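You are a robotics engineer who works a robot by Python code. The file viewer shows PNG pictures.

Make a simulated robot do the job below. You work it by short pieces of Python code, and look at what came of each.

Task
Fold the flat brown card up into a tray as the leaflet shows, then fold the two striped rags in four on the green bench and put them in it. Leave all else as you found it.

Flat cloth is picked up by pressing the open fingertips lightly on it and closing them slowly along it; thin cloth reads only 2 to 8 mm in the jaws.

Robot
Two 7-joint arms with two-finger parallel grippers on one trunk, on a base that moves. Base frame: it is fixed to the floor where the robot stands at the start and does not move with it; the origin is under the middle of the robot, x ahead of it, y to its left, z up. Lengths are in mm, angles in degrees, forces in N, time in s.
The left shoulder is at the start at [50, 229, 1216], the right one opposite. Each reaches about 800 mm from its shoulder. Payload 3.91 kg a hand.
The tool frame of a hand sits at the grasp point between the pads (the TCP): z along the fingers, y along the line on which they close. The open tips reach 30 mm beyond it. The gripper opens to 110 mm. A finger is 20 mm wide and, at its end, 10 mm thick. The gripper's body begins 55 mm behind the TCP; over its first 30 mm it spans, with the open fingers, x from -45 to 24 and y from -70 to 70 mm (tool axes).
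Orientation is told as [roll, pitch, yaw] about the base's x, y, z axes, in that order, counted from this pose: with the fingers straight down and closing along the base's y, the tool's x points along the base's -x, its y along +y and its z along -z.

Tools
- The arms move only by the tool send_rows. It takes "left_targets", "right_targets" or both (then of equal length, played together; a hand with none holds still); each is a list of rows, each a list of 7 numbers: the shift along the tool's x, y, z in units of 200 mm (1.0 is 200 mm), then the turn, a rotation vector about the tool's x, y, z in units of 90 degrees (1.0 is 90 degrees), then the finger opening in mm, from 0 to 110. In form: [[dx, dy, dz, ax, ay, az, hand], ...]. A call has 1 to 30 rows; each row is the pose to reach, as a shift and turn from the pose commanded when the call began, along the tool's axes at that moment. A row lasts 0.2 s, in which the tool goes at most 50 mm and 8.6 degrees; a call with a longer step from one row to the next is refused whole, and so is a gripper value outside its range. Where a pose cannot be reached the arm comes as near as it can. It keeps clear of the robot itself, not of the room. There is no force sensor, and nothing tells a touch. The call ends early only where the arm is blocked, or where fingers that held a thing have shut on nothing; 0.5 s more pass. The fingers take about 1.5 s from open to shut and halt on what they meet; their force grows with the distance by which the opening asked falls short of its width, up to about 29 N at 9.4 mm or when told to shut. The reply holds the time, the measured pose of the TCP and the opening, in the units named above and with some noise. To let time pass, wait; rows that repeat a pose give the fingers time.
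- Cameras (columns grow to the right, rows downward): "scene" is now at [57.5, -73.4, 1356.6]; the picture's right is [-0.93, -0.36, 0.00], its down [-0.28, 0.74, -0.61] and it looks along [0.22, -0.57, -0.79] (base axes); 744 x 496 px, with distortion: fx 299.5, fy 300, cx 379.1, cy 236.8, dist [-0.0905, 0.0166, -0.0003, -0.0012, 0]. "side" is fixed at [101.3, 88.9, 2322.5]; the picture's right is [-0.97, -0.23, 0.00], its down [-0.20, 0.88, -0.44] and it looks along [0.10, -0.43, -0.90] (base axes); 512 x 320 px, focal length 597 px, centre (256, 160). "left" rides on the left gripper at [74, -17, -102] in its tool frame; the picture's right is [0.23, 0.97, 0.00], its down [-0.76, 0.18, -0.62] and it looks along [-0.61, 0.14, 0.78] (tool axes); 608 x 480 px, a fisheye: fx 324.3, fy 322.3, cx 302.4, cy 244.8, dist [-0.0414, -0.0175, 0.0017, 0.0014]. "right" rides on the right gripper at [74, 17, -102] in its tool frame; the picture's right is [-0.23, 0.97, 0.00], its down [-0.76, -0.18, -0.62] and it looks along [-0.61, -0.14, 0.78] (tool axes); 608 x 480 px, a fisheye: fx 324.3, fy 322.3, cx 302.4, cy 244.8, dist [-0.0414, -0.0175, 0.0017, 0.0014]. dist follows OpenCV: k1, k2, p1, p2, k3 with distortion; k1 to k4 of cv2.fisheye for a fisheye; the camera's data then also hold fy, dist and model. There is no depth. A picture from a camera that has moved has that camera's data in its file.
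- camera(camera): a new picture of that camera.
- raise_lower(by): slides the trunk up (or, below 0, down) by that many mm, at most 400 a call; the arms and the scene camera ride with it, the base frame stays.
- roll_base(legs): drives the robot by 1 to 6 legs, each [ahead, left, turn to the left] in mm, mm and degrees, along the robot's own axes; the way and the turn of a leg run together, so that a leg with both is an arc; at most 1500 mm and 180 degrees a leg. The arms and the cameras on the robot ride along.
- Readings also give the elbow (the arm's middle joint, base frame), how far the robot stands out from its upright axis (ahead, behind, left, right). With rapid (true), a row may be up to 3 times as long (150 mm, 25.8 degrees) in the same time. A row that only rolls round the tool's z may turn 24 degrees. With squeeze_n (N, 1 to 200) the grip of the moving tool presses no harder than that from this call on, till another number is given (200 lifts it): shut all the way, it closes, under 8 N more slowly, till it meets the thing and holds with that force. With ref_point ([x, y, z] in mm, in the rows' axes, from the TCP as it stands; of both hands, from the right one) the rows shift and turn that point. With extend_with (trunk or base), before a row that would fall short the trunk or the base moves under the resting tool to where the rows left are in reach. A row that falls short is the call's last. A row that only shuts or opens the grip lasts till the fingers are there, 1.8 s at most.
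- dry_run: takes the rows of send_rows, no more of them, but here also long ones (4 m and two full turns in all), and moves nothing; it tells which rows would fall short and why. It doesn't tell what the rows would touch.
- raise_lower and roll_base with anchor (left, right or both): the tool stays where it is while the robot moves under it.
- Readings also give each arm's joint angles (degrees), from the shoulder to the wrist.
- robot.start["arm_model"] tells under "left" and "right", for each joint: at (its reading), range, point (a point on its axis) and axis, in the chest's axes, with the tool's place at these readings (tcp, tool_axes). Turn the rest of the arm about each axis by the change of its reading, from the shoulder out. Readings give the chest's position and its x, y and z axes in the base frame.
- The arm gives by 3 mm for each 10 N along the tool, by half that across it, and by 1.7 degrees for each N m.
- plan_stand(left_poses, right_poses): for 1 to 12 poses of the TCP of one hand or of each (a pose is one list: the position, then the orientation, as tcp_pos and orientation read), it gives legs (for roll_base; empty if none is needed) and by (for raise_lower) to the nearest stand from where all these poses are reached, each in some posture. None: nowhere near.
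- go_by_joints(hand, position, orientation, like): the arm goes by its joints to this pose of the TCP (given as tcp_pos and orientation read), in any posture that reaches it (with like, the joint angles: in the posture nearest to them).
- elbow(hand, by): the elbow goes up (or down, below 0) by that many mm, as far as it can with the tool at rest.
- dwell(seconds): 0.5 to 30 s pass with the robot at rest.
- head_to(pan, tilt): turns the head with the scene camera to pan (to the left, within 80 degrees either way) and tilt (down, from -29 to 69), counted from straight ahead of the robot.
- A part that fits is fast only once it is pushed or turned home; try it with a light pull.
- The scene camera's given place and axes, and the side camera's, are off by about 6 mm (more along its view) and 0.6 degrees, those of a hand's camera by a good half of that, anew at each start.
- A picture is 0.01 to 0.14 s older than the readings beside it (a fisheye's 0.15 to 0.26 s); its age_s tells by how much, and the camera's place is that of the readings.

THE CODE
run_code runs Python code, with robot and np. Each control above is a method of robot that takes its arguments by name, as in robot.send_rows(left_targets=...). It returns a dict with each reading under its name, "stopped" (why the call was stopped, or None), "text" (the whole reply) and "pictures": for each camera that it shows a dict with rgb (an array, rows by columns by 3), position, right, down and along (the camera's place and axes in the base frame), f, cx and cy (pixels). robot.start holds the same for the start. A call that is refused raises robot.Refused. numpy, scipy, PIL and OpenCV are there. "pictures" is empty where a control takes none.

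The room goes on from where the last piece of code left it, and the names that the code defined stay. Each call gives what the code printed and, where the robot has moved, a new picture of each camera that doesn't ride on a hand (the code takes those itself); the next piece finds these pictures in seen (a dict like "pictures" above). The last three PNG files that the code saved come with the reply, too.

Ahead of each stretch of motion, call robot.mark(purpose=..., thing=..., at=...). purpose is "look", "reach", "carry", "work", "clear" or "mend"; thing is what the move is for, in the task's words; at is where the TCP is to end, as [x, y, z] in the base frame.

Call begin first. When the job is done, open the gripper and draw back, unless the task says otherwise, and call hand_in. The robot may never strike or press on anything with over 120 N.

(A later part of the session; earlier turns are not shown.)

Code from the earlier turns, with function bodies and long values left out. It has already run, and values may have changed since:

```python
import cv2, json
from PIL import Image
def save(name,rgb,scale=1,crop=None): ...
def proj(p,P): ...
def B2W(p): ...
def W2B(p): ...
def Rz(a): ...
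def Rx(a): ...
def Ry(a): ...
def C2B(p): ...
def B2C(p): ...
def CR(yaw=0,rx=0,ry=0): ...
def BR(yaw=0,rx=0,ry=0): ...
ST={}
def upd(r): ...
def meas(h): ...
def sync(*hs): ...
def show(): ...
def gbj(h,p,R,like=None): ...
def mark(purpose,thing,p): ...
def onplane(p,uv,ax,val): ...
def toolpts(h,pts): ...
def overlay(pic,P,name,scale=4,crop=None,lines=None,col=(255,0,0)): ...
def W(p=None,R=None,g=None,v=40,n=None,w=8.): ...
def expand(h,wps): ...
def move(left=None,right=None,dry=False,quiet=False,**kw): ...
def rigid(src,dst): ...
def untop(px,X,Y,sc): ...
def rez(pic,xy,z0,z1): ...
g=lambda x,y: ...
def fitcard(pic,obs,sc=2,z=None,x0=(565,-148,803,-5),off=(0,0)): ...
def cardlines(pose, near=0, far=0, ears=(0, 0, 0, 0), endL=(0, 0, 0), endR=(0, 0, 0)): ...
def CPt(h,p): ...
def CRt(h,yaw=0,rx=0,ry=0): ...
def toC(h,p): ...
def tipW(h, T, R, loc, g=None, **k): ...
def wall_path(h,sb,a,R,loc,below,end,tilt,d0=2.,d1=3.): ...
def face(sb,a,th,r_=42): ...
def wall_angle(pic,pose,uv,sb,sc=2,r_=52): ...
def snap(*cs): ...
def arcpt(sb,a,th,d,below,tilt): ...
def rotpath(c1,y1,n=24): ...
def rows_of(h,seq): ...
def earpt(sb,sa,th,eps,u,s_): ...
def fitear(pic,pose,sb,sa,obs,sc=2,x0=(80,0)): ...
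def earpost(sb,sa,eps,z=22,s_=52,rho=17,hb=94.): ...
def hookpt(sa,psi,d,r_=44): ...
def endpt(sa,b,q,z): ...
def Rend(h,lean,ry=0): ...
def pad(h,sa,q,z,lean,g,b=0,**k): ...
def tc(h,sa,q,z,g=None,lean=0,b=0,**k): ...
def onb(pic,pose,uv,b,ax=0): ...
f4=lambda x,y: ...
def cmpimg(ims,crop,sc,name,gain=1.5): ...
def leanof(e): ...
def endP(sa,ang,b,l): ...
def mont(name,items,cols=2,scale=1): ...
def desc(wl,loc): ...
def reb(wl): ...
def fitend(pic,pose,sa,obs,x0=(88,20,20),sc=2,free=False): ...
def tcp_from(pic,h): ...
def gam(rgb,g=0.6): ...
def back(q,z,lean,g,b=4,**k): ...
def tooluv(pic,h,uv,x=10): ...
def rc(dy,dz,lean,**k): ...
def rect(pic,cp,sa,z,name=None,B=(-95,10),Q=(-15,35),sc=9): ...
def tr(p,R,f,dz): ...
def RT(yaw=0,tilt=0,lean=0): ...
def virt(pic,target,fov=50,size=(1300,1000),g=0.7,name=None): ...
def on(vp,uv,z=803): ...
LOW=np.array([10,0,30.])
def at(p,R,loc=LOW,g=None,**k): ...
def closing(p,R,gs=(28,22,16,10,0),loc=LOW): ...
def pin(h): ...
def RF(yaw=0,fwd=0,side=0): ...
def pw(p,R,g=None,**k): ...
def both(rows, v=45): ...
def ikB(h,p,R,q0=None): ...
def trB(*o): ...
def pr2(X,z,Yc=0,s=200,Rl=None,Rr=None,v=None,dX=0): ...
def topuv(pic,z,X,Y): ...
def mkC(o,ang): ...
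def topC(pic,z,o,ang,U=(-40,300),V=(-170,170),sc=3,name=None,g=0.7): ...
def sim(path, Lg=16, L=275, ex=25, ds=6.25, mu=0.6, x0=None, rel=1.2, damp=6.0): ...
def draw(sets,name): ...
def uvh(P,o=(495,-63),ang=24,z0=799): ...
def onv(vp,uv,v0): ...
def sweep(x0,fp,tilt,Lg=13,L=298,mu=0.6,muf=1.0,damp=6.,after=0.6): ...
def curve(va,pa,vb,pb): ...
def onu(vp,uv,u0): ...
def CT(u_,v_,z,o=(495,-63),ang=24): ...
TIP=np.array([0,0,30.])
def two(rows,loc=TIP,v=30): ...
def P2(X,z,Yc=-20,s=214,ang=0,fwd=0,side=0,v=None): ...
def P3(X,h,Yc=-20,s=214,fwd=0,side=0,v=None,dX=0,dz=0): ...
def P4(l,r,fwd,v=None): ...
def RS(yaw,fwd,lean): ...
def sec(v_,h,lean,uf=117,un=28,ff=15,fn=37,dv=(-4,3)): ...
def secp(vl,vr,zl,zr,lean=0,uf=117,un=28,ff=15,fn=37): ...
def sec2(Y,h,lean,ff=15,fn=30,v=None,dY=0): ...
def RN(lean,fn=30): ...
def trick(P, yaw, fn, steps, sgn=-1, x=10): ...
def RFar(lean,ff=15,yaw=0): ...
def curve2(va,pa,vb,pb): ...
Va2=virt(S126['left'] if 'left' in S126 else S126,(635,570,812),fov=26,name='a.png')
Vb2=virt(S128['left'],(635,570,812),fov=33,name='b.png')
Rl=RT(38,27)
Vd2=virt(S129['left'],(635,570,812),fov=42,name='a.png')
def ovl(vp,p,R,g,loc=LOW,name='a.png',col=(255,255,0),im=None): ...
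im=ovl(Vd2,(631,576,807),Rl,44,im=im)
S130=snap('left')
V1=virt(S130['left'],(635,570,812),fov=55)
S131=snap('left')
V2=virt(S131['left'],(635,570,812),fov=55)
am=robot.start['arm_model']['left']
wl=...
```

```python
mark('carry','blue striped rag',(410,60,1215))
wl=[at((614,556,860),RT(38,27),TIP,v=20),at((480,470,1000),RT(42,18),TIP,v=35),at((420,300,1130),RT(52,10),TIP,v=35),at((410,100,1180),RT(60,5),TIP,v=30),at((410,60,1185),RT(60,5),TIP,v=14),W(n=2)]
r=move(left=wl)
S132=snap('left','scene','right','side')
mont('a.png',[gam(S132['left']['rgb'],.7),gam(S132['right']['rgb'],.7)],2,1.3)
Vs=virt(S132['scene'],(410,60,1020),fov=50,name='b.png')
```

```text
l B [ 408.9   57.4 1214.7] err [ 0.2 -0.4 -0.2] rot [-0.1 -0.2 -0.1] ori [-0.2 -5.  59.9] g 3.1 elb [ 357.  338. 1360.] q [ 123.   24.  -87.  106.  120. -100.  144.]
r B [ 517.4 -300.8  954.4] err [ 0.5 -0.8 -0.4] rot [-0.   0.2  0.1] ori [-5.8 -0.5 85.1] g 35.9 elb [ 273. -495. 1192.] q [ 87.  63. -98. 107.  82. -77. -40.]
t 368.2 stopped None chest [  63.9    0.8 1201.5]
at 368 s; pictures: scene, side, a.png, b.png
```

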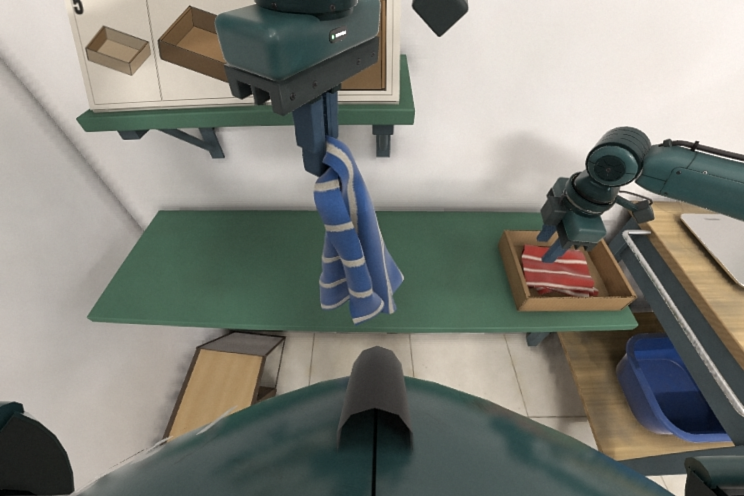

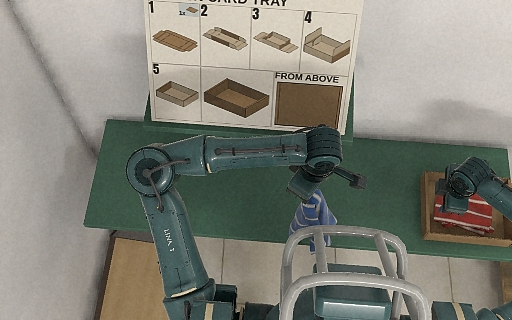

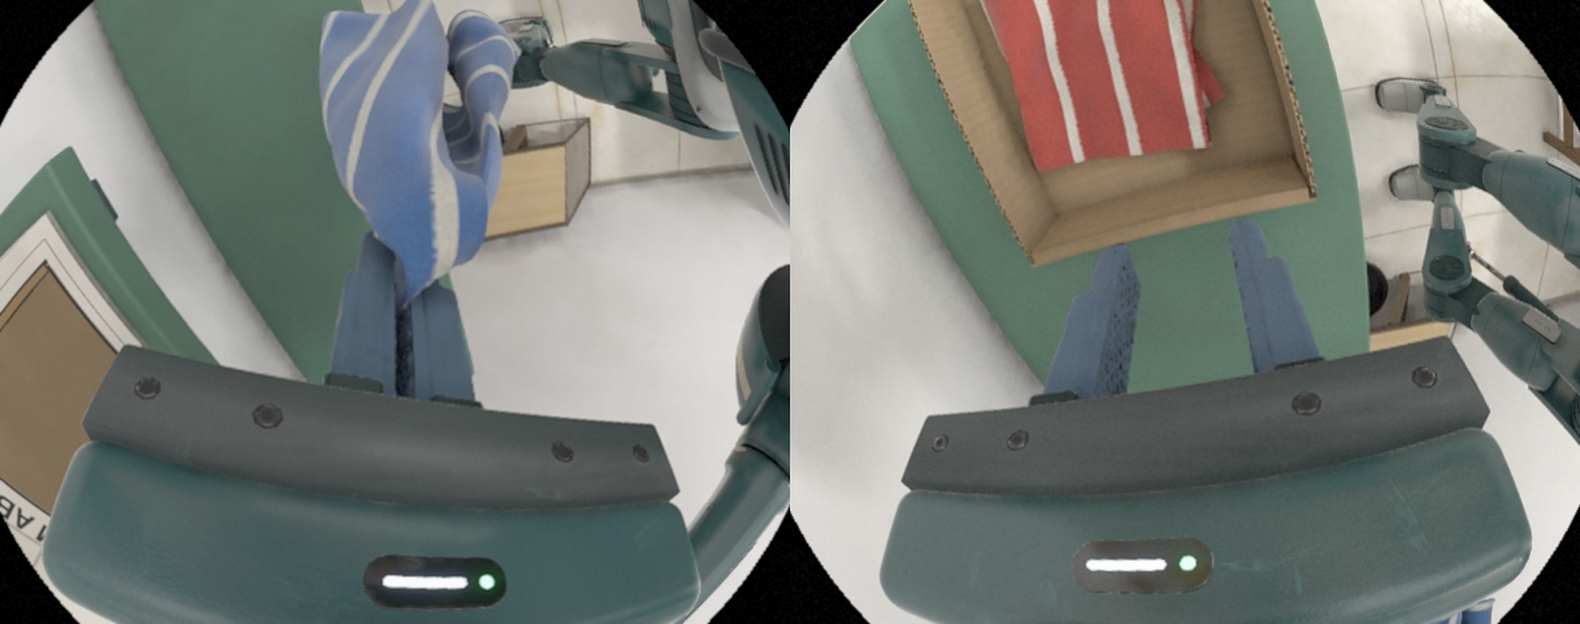

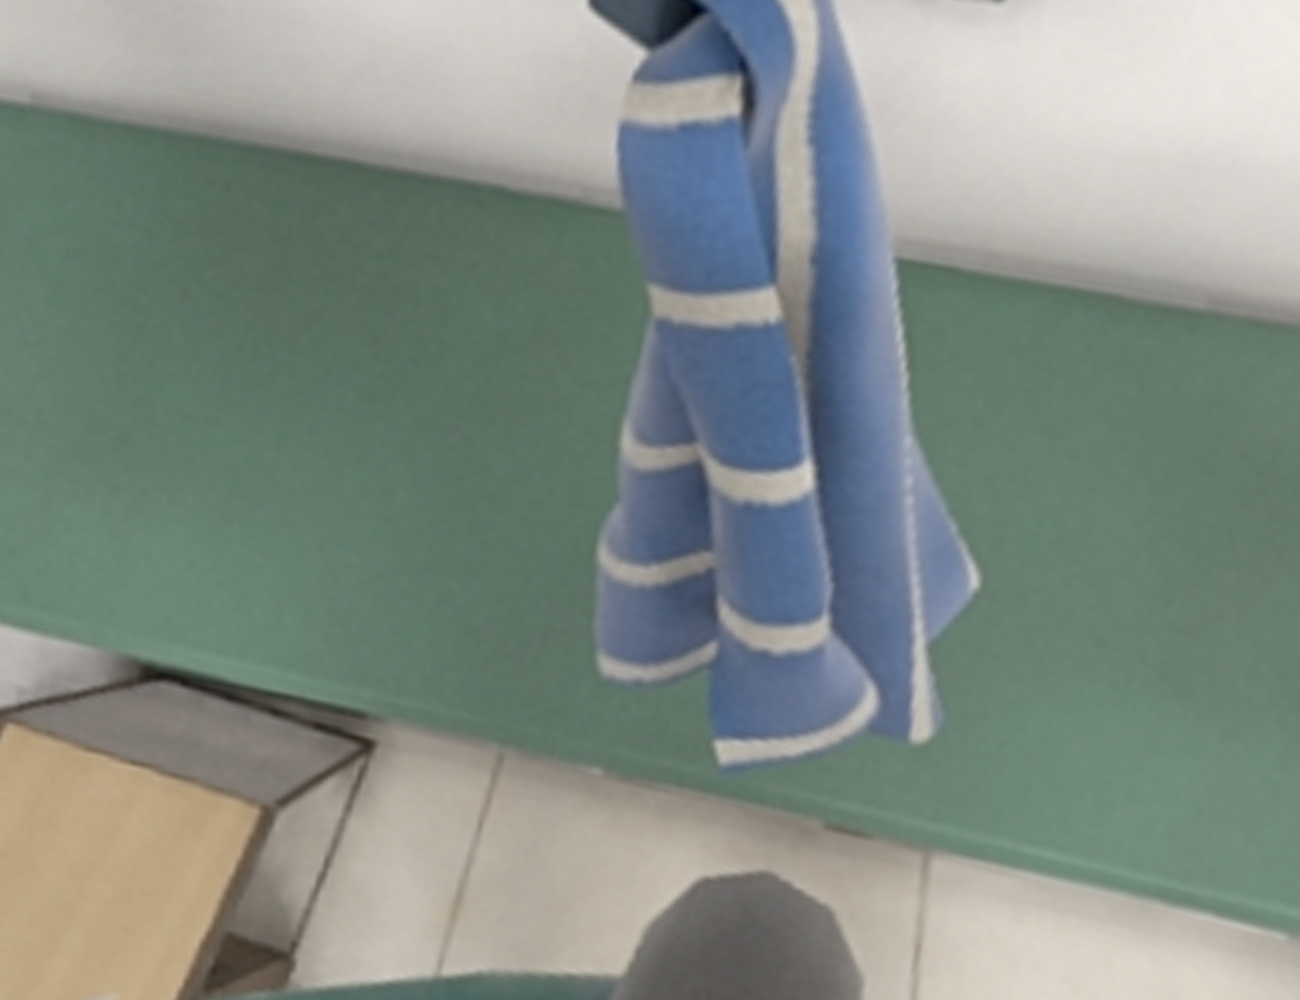

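```python
S133=snap('left','scene','right','side')
save('a.png',gam(S133['left']['rgb'],.7),4.5,crop=(200,0,460,250))
Vs=virt(S133['scene'],(400,45,1040),fov=50,size=(1000,1200),name='b.png')
save('c.png',gam(S133['side']['rgb'],.7),10,crop=(270,170,370,270))
print(W2B(S133['left']['position']))
```

```text
[ 381.8  -23.6 1310.5]
at 371 s; pictures: a.png, b.png, c.png
```

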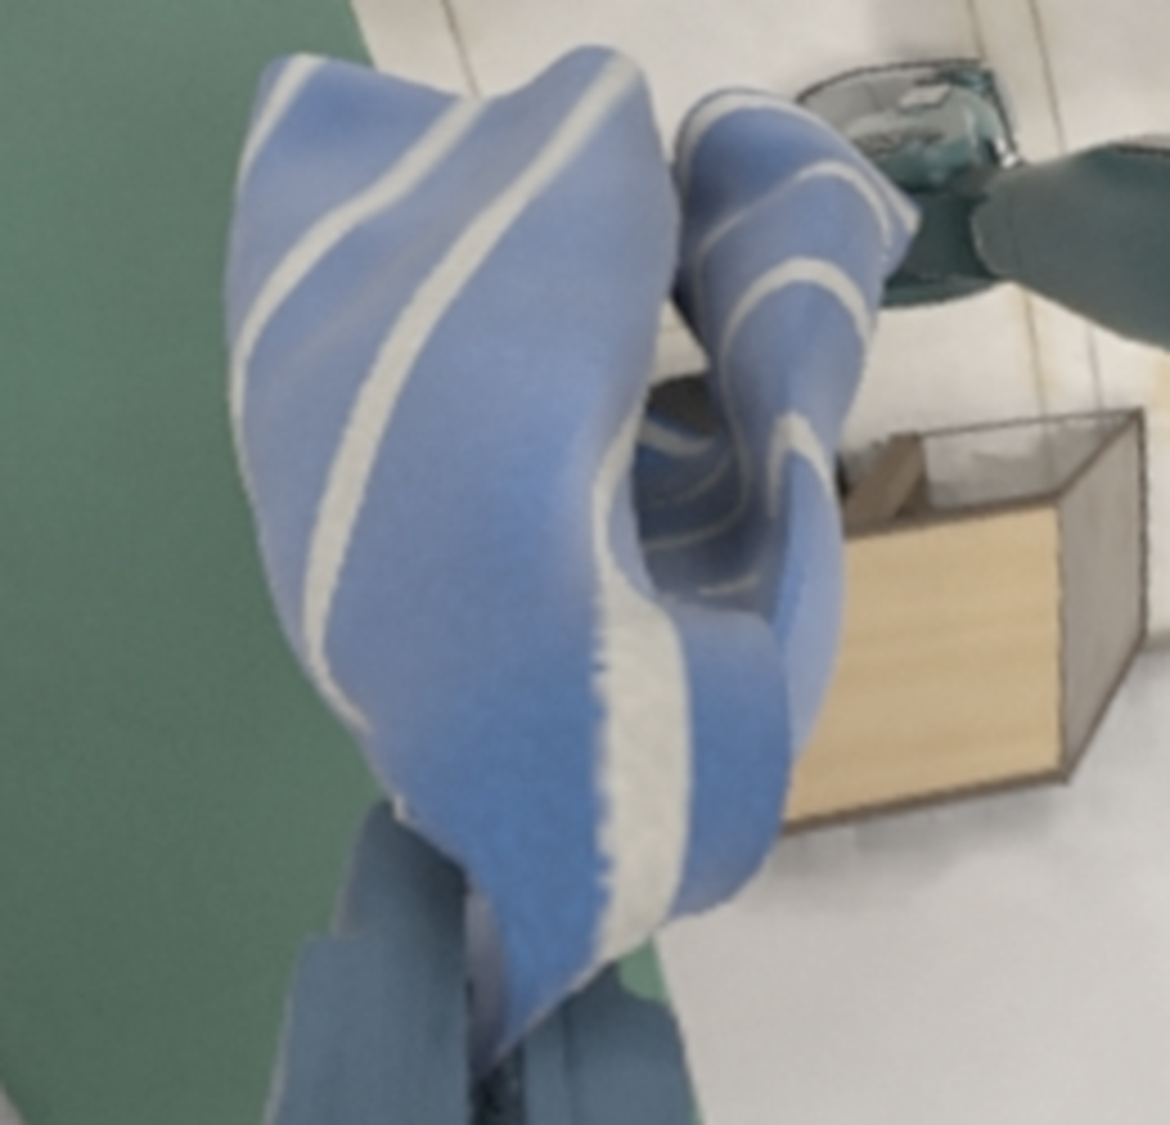

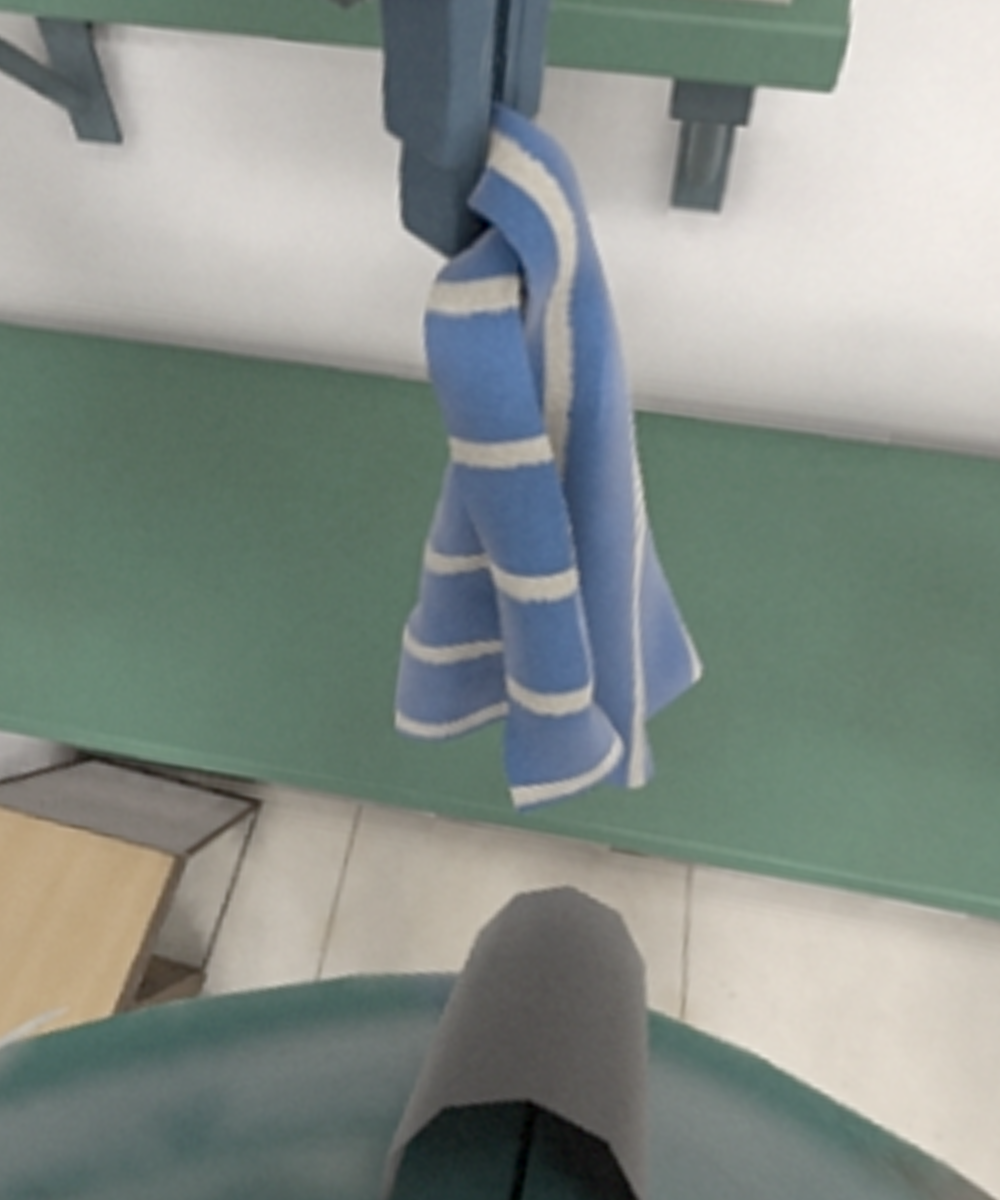

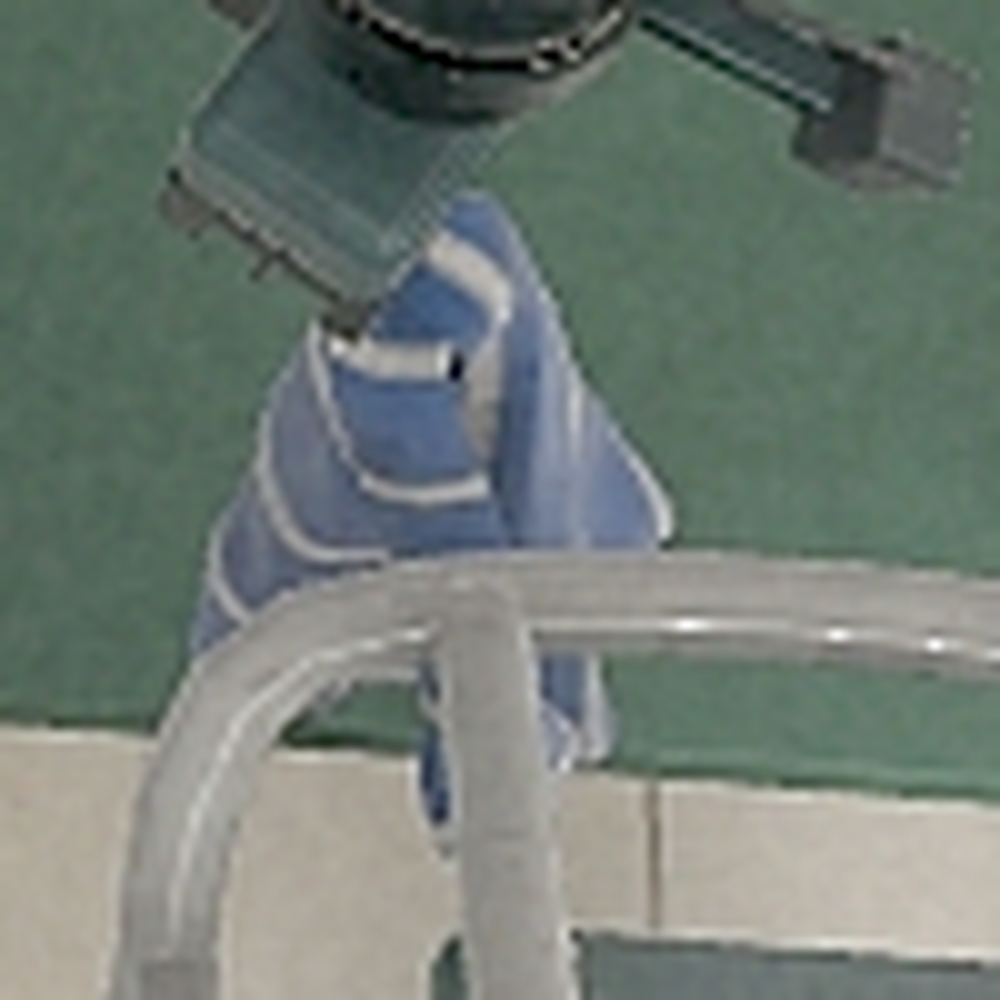

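```python
Lc=S133['left']
def lp(x,y,s=4.5,o=(200,0)): return (o[0]+(x+.5)/s-.5,o[1]+(y+.5)/s-.5)
for nm,a,b in [('C4',(517,811),(920,222)),('stripe2 end',(636,786),(625,58)),('stripe4 end?',(698,673),(310,60)),('front fold',(620,750),(720,98)),('ridge top',(497,103),(497,1060))]:
    print(nm,trB((Vs,a),(Lc,lp(*b))))
print(ST['stands out'] if 'stands out' in ST else [k for k in ST])
```

```text
C4 (array([ 317.7,   25.4, 1047. ]), [1.9, 1.9])
stripe2 end (array([358. , -12.7, 998.3]), [0.4, 0.4])
stripe4 end? (array([420.4, -31.4, 983.7]), [0.9, 0.9])
front fold (array([ 347.1,   -3.6, 1042.1]), [1.2, 1.2])
ridge top (array([ 402.7,   47.6, 1223.9]), [2.1, 2.1])
[500.0, 300.0, 390.0, 560.0]
at 371 s; pictures: none, as the robot has not moved
```

```python
Rr=RF(90,10,72)
wr=[at((470,-240,960),RF(88,8,30),TIP,g=40),at((385,-120,985),Rr,TIP,g=44),W(n=1)]
move(right=wr,dry=True)
w=wr[1]; print(ikB('right',w['p'],Rr))
for p,R in [((370,-20,985),RF(90,0,90)),((370,-20,985),Rz(-30)@RF(90,0,90)),((420,-20,985),Rz(-50)@RF(90,0,90)),((420,-20,985),Rz(-70)@RF(90,0,90))]:
    w=at(p,R,TIP); o=ikB('right',w['p'],R); print(o[0],round(o[1],2),o[2][3],o[2][5])
```

```text
11 rows; every row is in reach
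(array([  55.2,   80.1,  -85. ,  125.5,  154.5,  -35.3, -110.2]), np.float64(0.0017726306662733283), array([[ 114.7, -163.5, 1201.5],
       [ 115.1, -227.9, 1201.5],
       [ 128.7, -319.5, 1192.5],
       [ 177.6, -529.5, 1161.5],
       [ 248.6, -474.9, 1121.5],
       [ 373.2, -329.2, 1052. ],
       [ 376.1, -276.9, 1035.2]]))
[ 12.5  52.8 -45.3 121.1 137.2 -38.4 -93.4] 0.0 [ 173.1 -465.8 1010.4] [ 370. -240.  985.]
[ 39.6  62.6 -96.3 137.   95.2  27.6 -56.9] 0.0 [ 216.9 -493.5 1076.8] [ 260.  -210.5  985. ]
[-27.5  15.4 -23.8 136.3  38.9 -18.7 -35.7] 0.0 [  -7.2 -302.9  926. ] [ 251.5 -161.4  985. ]
[  43.8   33.7 -108.5  134.6  -58.1  -88.2   90.3] 0.0 [ 296.9 -383.4 1003.5] [213.2 -95.2 985. ]
at 373 s; pictures: scene, side
```

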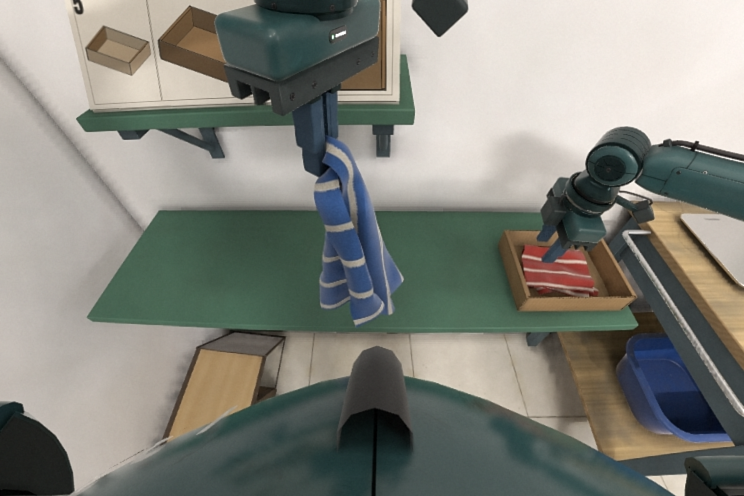

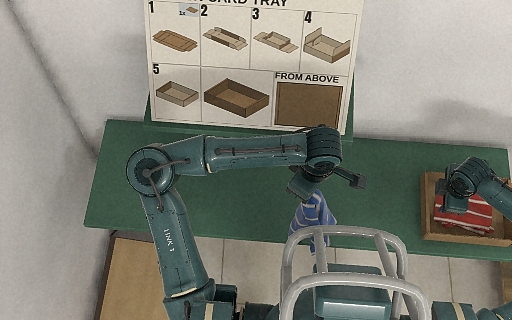

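```python
Rr=Rz(-15)@RF(90,0,85)
mark('reach','blue striped rag',(350,-130,985))
wr=[at((460,-230,965),RF(86,8,32),TIP,g=40),at((355,-105,980),Rr,TIP,g=44),W(n=1)]
r=move(right=wr)
S134=snap('left','scene','right','side')
save('a.png',gam(S134['right']['rgb'],.7),2)
Vr=virt(S134['right'],(380,20,1020),fov=60,size=(1100,1100),name='b.png')
print(W2B(Vr['position']))
```

```text
l B [ 409.    57.  1214.6] err [ 0.3 -0.7 -0.3] rot [-0.  -0.1 -0.2] ori [-0.1 -5.  59.8] g 3.1 elb [ 355.  338. 1362.] q [ 123.   24.  -88.  106.  121. -100.  144.]
r B [ 347.8 -134.5  981.9] err [ 0.5 -0.6 -0.7] rot [ 0.1 -0.   0. ] ori [ -0.2 -85.1  75.2] g 43.9 elb [  19. -427.  983.] q [-29.  40.   3. 131. 115. -52. -78.]
t 378.1 stopped None chest [  63.8    0.6 1201.1]
[ 303.6 -233.6  915.7]
at 378 s; pictures: scene, side, a.png, b.png
```

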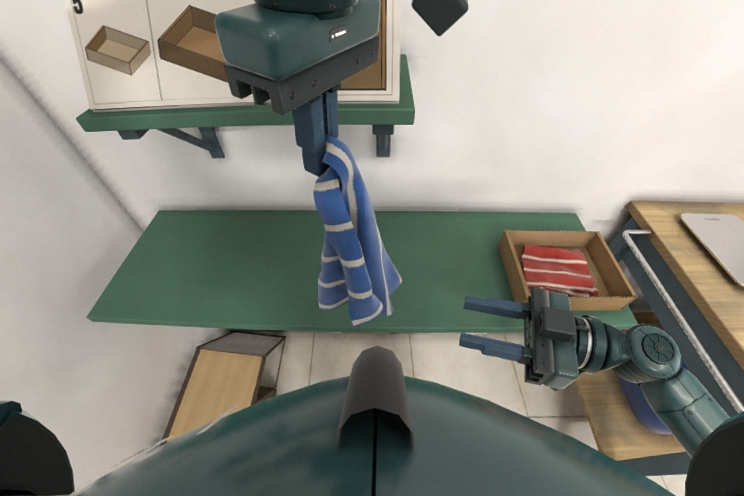

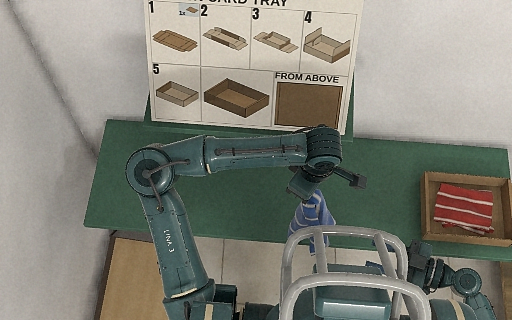

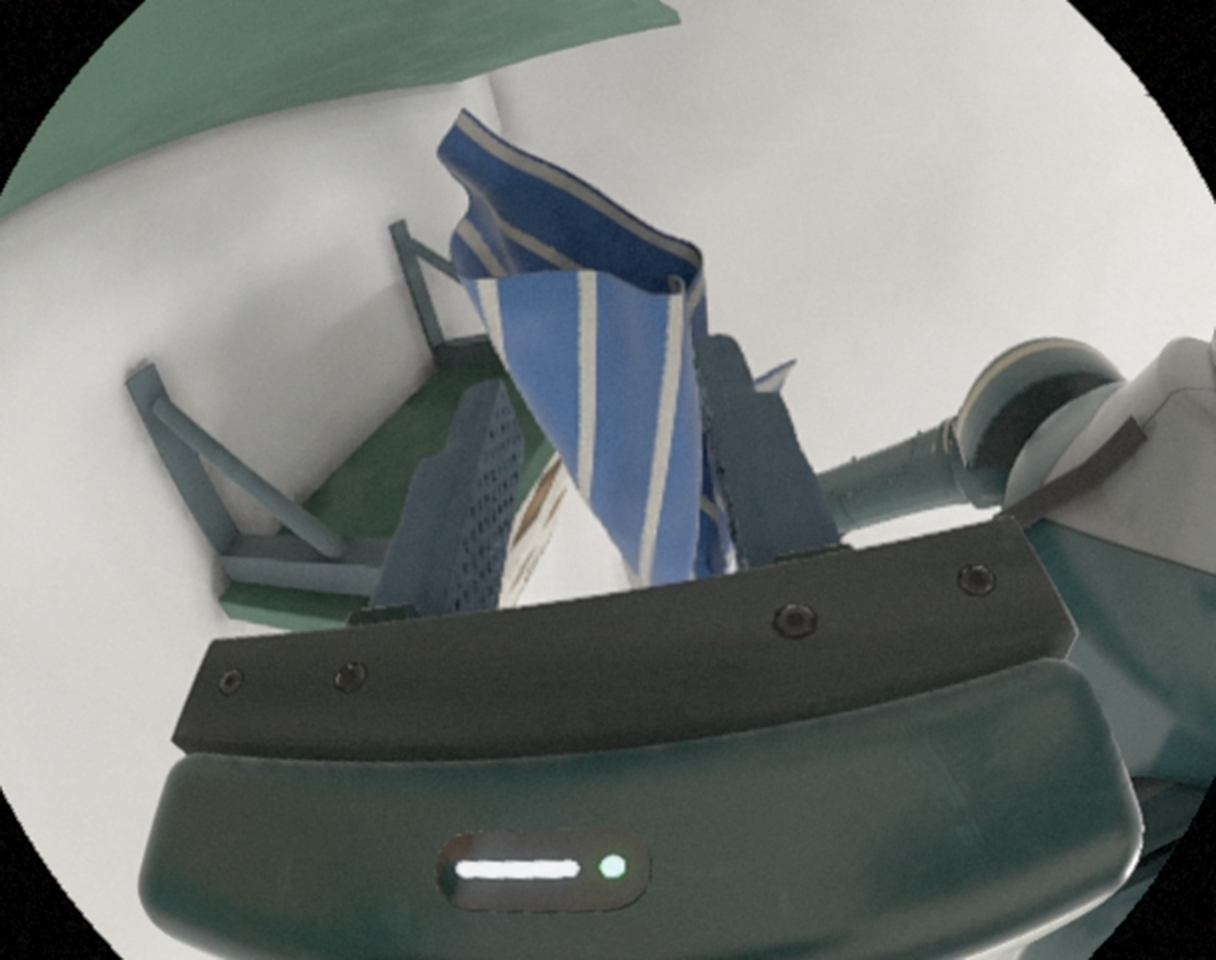

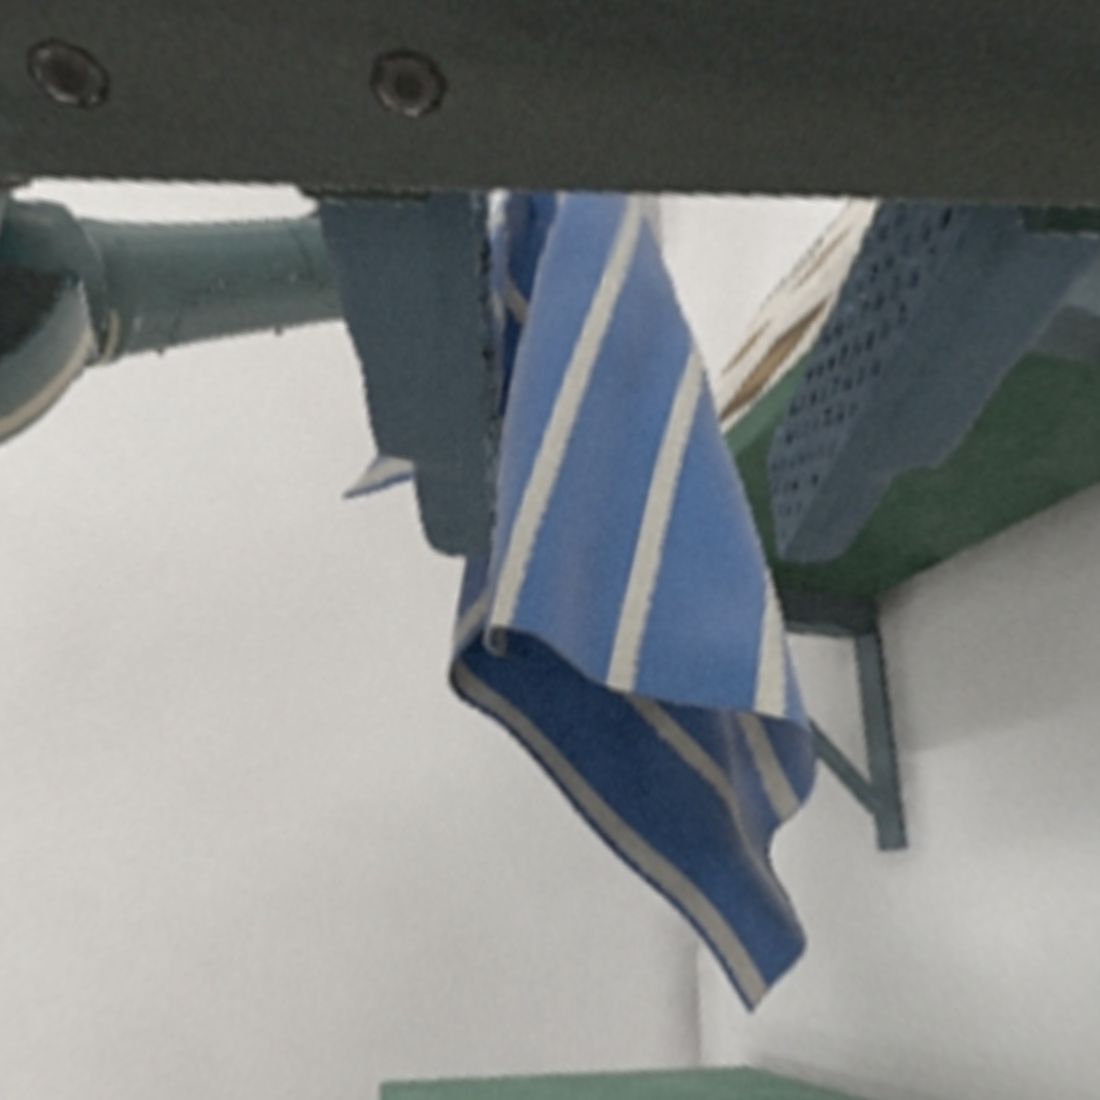

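```python
mark('reach','blue striped rag',(455,-110,1040))
Rr=Rz(-12)@RF(90,0,92)
wl=[at((410,60,1185),RT(52,0),TIP,n=2)]+[at((410,60,1185),RT(y,0),TIP,w=13.1) for y in (0,-78,-156)]+[at((410,60,1185),RT(-175,0),TIP,w=7),W(n=3)]
wr=[at((400,-115,1000),Rz(-14)@RF(90,0,88),TIP,g=40,n=11),at((462,-80,1040),Rr,TIP,g=40,n=10),W(n=1)]
r=move(left=wl,right=wr)
S135=snap('left','scene','right','side')
Vr=virt(S135['right'],(480,5,1047),fov=60,size=(1000,1000))
Vs=virt(S135['scene'],(450,30,1060),fov=45,size=(1000,1000))
mont('a.png',[Vr['rgb'],Vs['rgb']],2,0.9)
save('b.png',gam(S135['left']['rgb'],.7),4.5,crop=(200,0,460,250))
```

```text
l B [ 410.4   59.3 1215. ] err [ 0.4 -0.7  0. ] rot [-0.   0.1  0. ] ori [   0.    -0.1 -175. ] g 2.9 elb [ 370.  348. 1330.] q [ 116.   26.  -80.  106.  119. -102.  -90.]
r B [ 455.8 -109.5 1038.3] err [ 0.1 -0.2 -0.7] rot [-0.3  0.3 -0.3] ori [171.7 -88.3 -94. ] g 39.8 elb [ 150. -411.  951.] q [  3.  37. -11. 118. 117. -54. -68.]
t 382.9 stopped None chest [  63.7    0.7 1200.6]
at 383 s; pictures: scene, side, a.png, b.png
```

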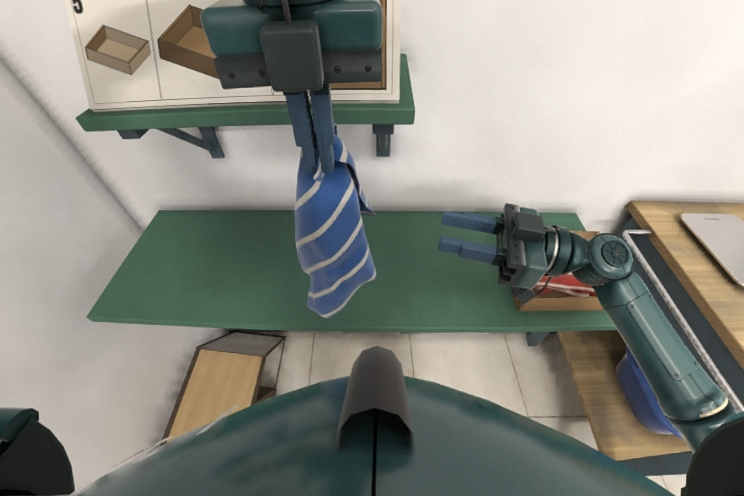

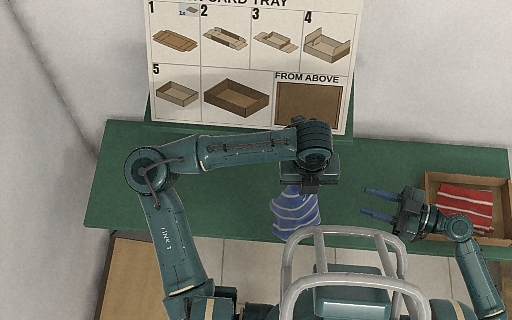

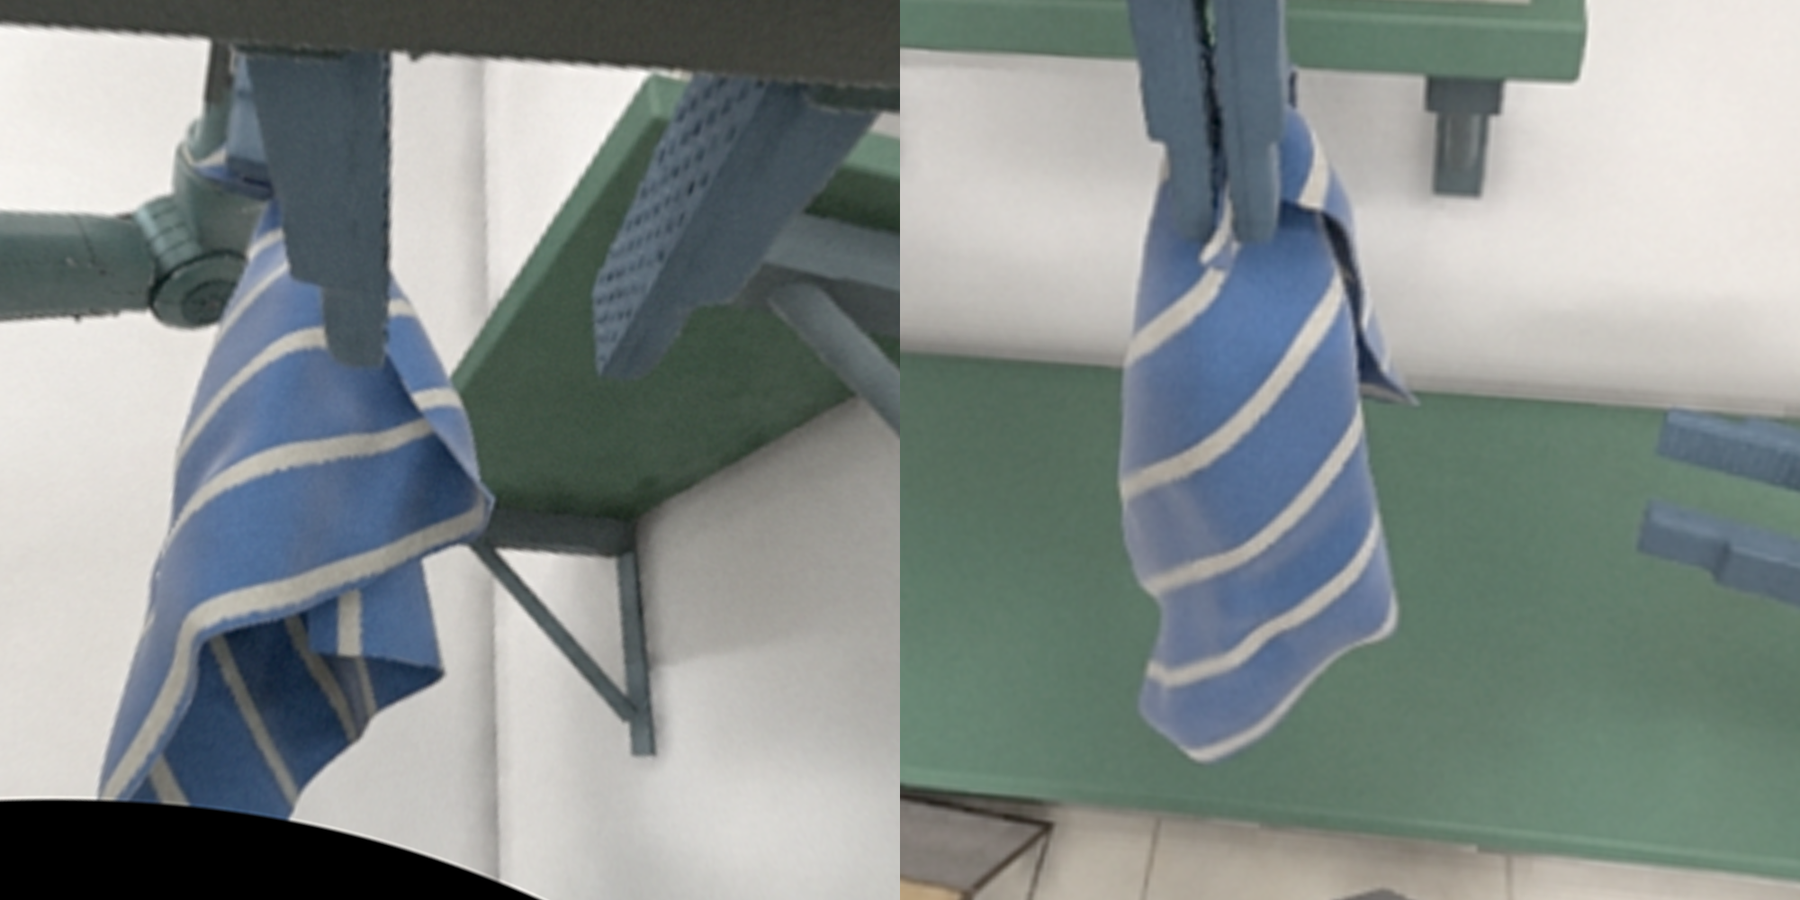

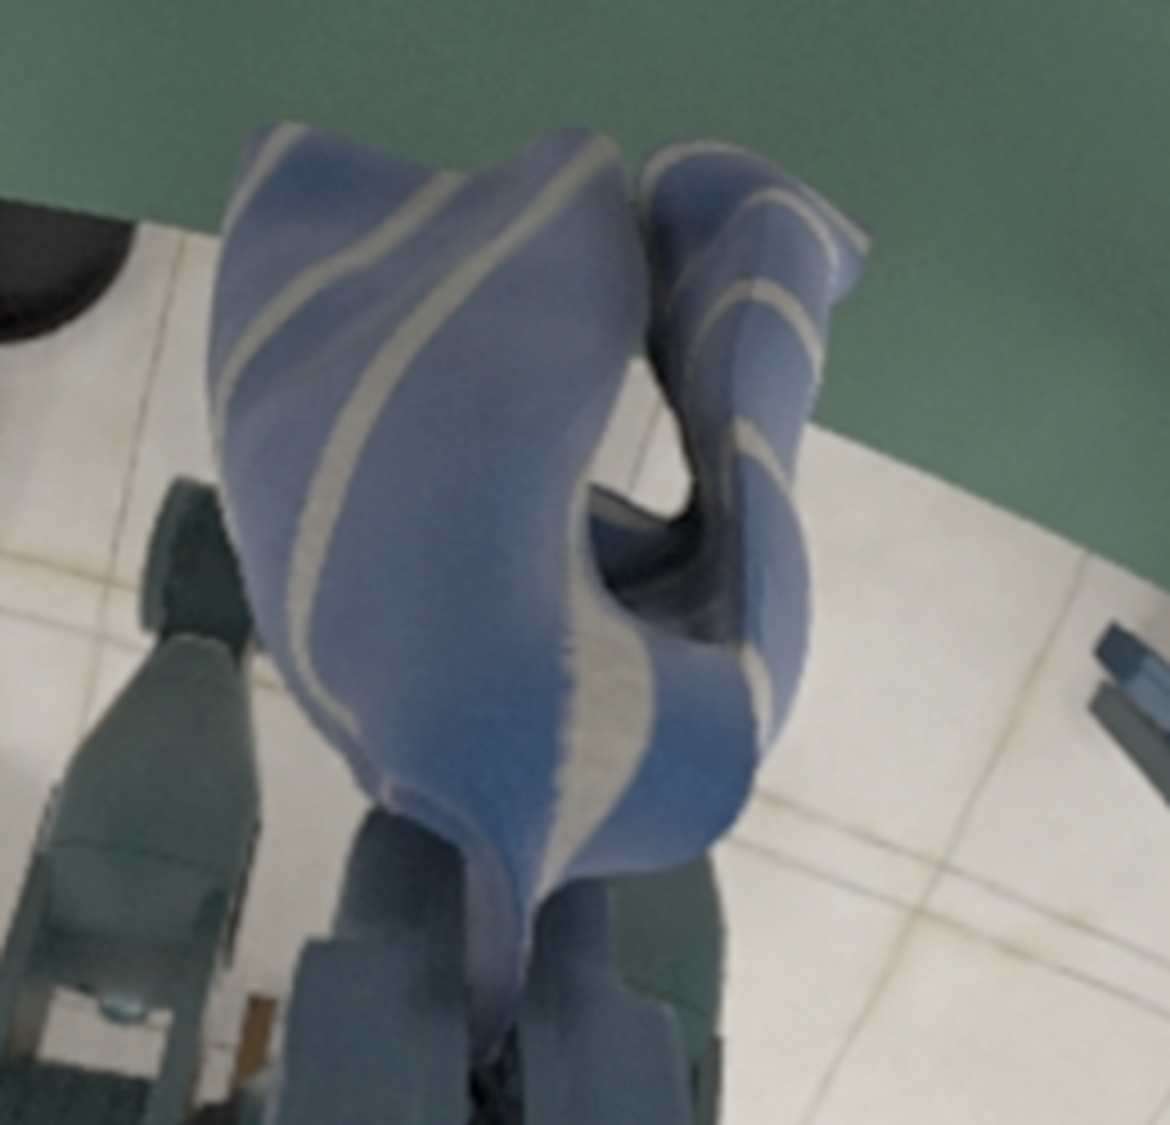

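```python
S136=snap('left','scene','right')
Vr=virt(S136['right'],(475,5,1055),fov=32,size=(1000,1000))
Vs=virt(S136['scene'],(475,10,1060),fov=18,size=(1000,1000))
Vl=virt(S136['left'],(475,10,1060),fov=26,size=(1000,1000))
save('a.png',Vr['rgb']);save('b.png',Vs['rgb']);save('c.png',Vl['rgb'])
```

```text
at 384 s; pictures: a.png, b.png, c.png
```

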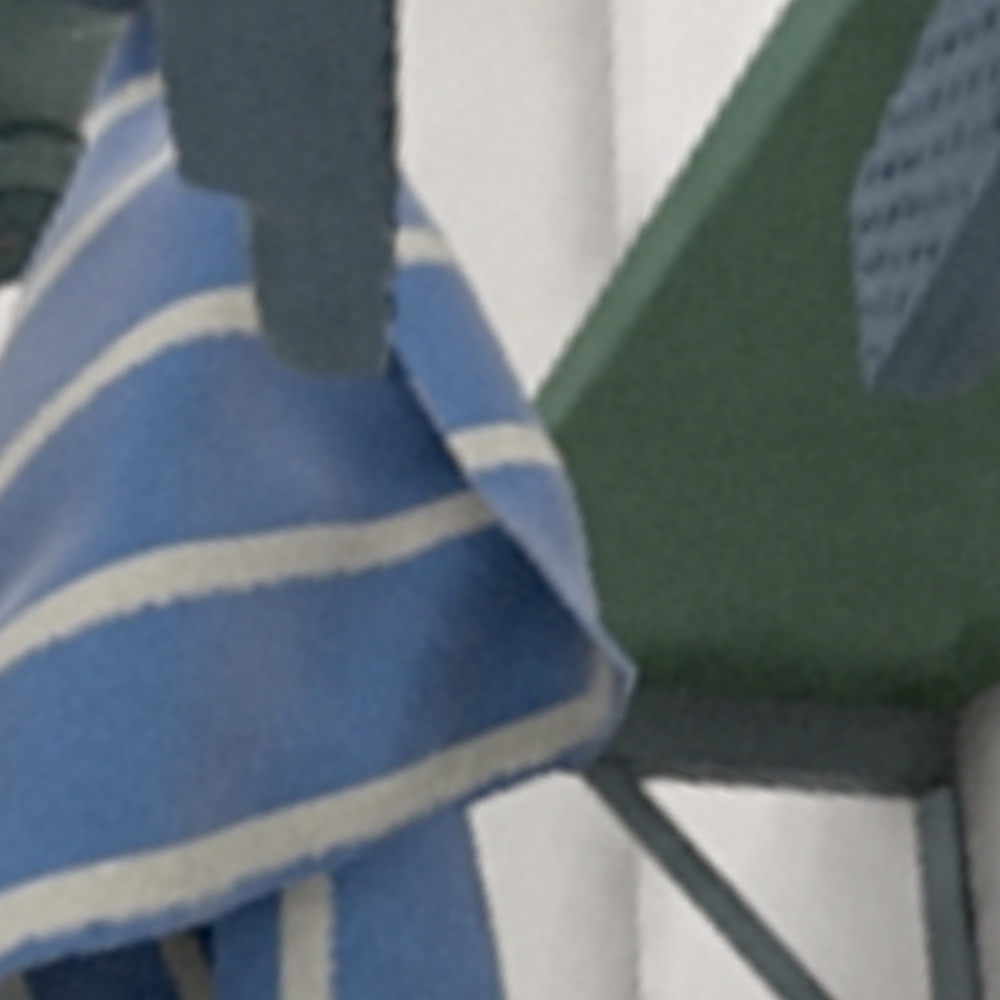

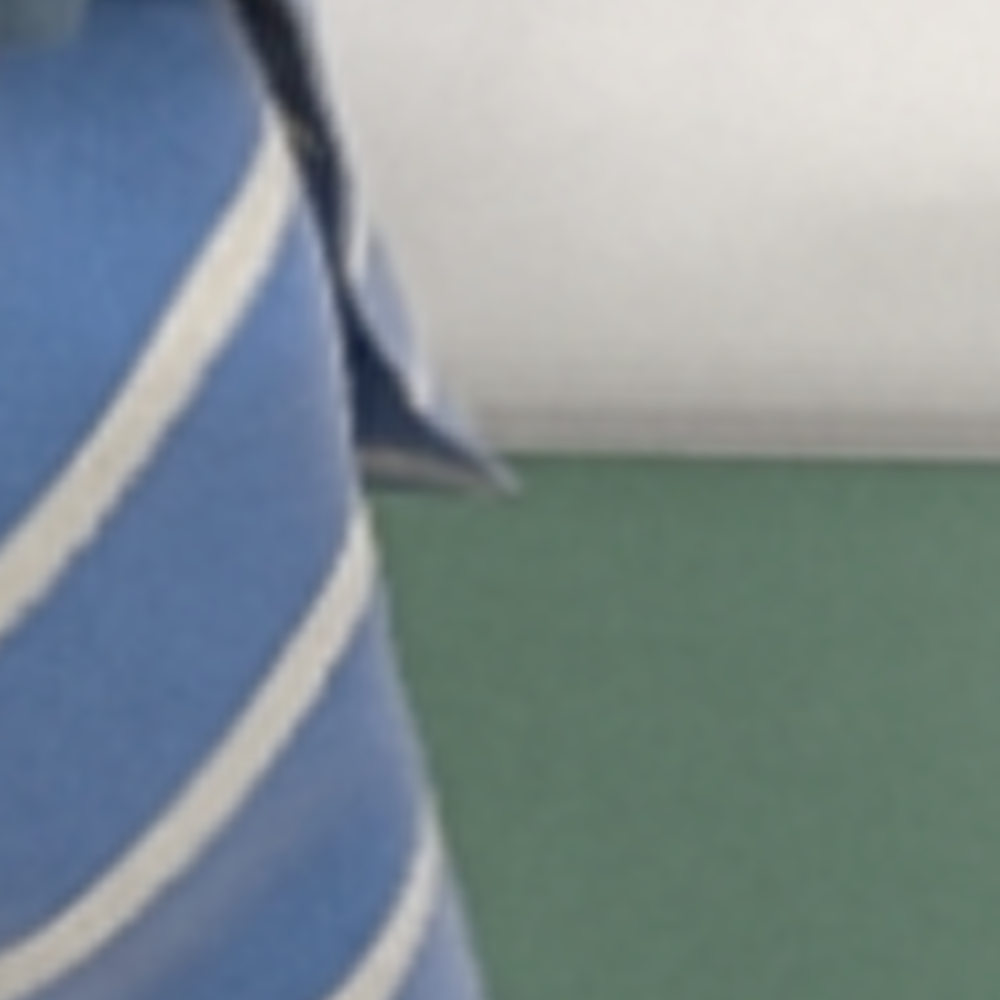

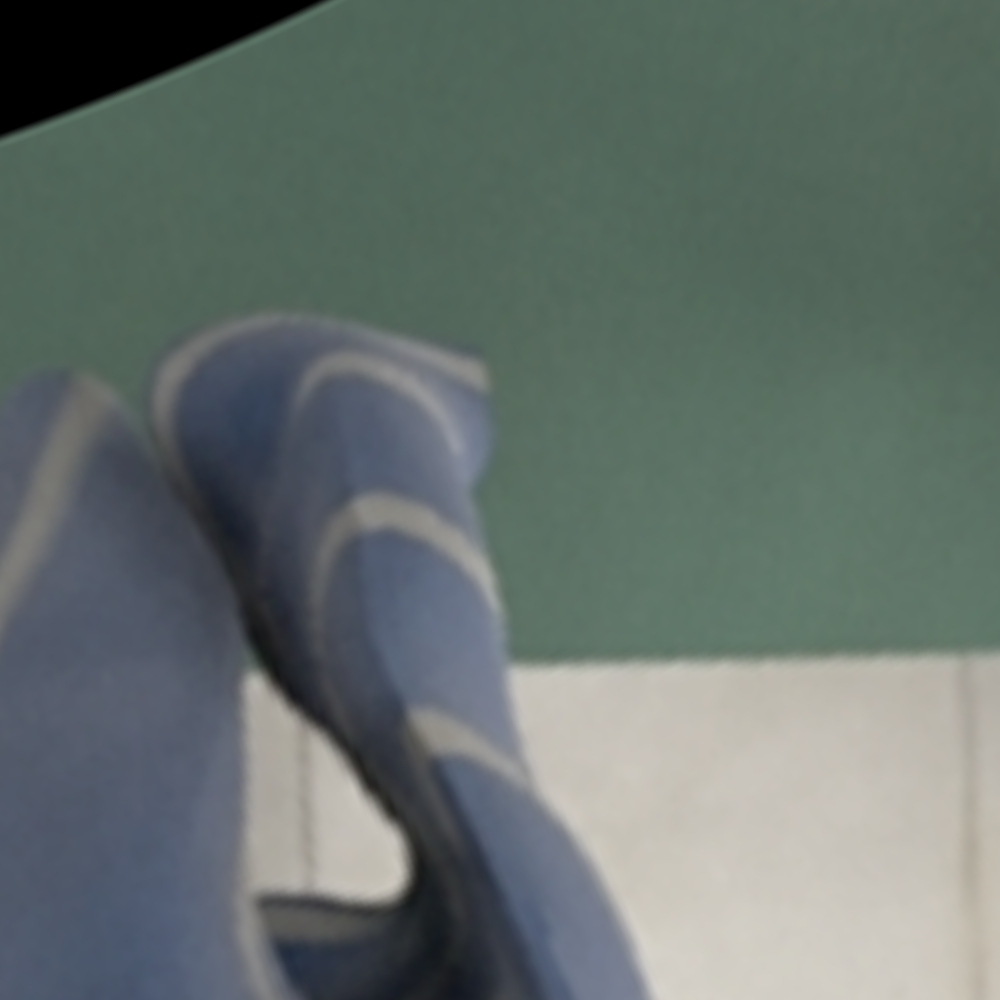

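```python
print('C4',trB((Vr,(637,675)),(Vs,(522,488)),(Vl,(490,358))),trB((Vr,(637,675)),(Vl,(490,358))),trB((Vr,(637,675)),(Vs,(522,488))))
print('st5 end',trB((Vr,(458,455)),(Vs,(417,400)),(Vl,(465,465))),trB((Vr,(458,455)),(Vs,(417,400))))
print('bottom bend',trB((Vr,(608,750)),(Vl,(300,314))))
print('fingertip R in scene', W2B(Vs['position']))
p,R=meas('right'); print(p+R@TIP,R.round(2))
```

```text
C4 (array([ 495.7,    7. , 1036.7]), [3.9, 4.3, 3.1]) (array([ 493.4,    3.5, 1031.5]), [0.2, 0.2]) (array([ 498. ,    9.2, 1036.1]), [3.4, 3.4])
st5 end (array([ 477.3,   20.4, 1072. ]), [5.1, 2.5, 3.5]) (array([ 475.9,   22.4, 1072.4]), [3.5, 3.5])
bottom bend (array([ 498.7,   29.5, 1028.8]), [0.7, 0.7])
fingertip R in scene [ 175.8    1.2 1347.4]
[ 462.2  -80.2 1039.2] [[ 0.  -1.   0.2]
 [ 0.   0.2  1. ]
 [-1.   0.   0. ]]
at 384 s; pictures: none, as the robot has not moved
```

```python
def nrm(v): v=np.array(v,float); return v/np.linalg.norm(v)
def frame(lg,sh,a):
    lg=nrm(lg); sh=np.array(sh,float); sh=nrm(sh-lg*(sh@lg)); c,s=np.cos(np.radians(a)),np.sin(np.radians(a))
    z=c*lg+s*sh; x=-(c*sh-s*lg); return np.c_[x,np.cross(z,x),z],lg,sh
Rg,lg,sh=frame((5,26,-3),(-19,15,36),12); C4=np.array([493.4,3.5,1031.5])
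tg=C4+19*lg+9*sh; print(Rg.round(2),tg)
mark('reach','blue striped rag',tg-30*Rg[:,2])
r=move(right=[at(tg-36*Rg[:,2],Rg,TIP,g=30,v=22),W(n=1)])
S137=snap('left','scene','right')
Vr=virt(S137['right'],C4+[0,5,8],fov=45,size=(1000,1000))
Vs=virt(S137['scene'],C4,fov=18,size=(1000,1000))
Vl=virt(S137['left'],C4,fov=26,size=(1000,1000))
ims=[ovl(V,tg,Rg,30,loc=TIP,name=None) for V in (Vr,Vs,Vl)]
save('a.png',ims[0]); mont('b.png',ims[1:],2,0.8)
```

```text
[[ 0.5 -0.9  0.1]
 [ 0.   0.1  1. ]
 [-0.9 -0.5  0.1]] [ 492.7   23.8 1037.1]
l B [ 410.2   59.  1215.1] err [ 0.2 -1.   0.1] rot [-0.   0.1  0.1] ori [   0.    -0.1 -174.9] g 2.9 elb [ 370.  348. 1330.] q [ 116.   26.  -80.  106.  119. -102.  -90.]
r B [ 487.6  -42.7 1032.1] err [ 0.5 -0.8 -0.5] rot [-0.2  0.   0.1] ori [ -97.5  -59.8 -178.3] g 29.9 elb [ 209. -342.  927.] q [ 15.  23. -18. 106. 110. -61. -98.]
t 385.7 stopped None chest [  63.5    0.5 1200.6]
at 386 s; pictures: scene, side, a.png, b.png
```

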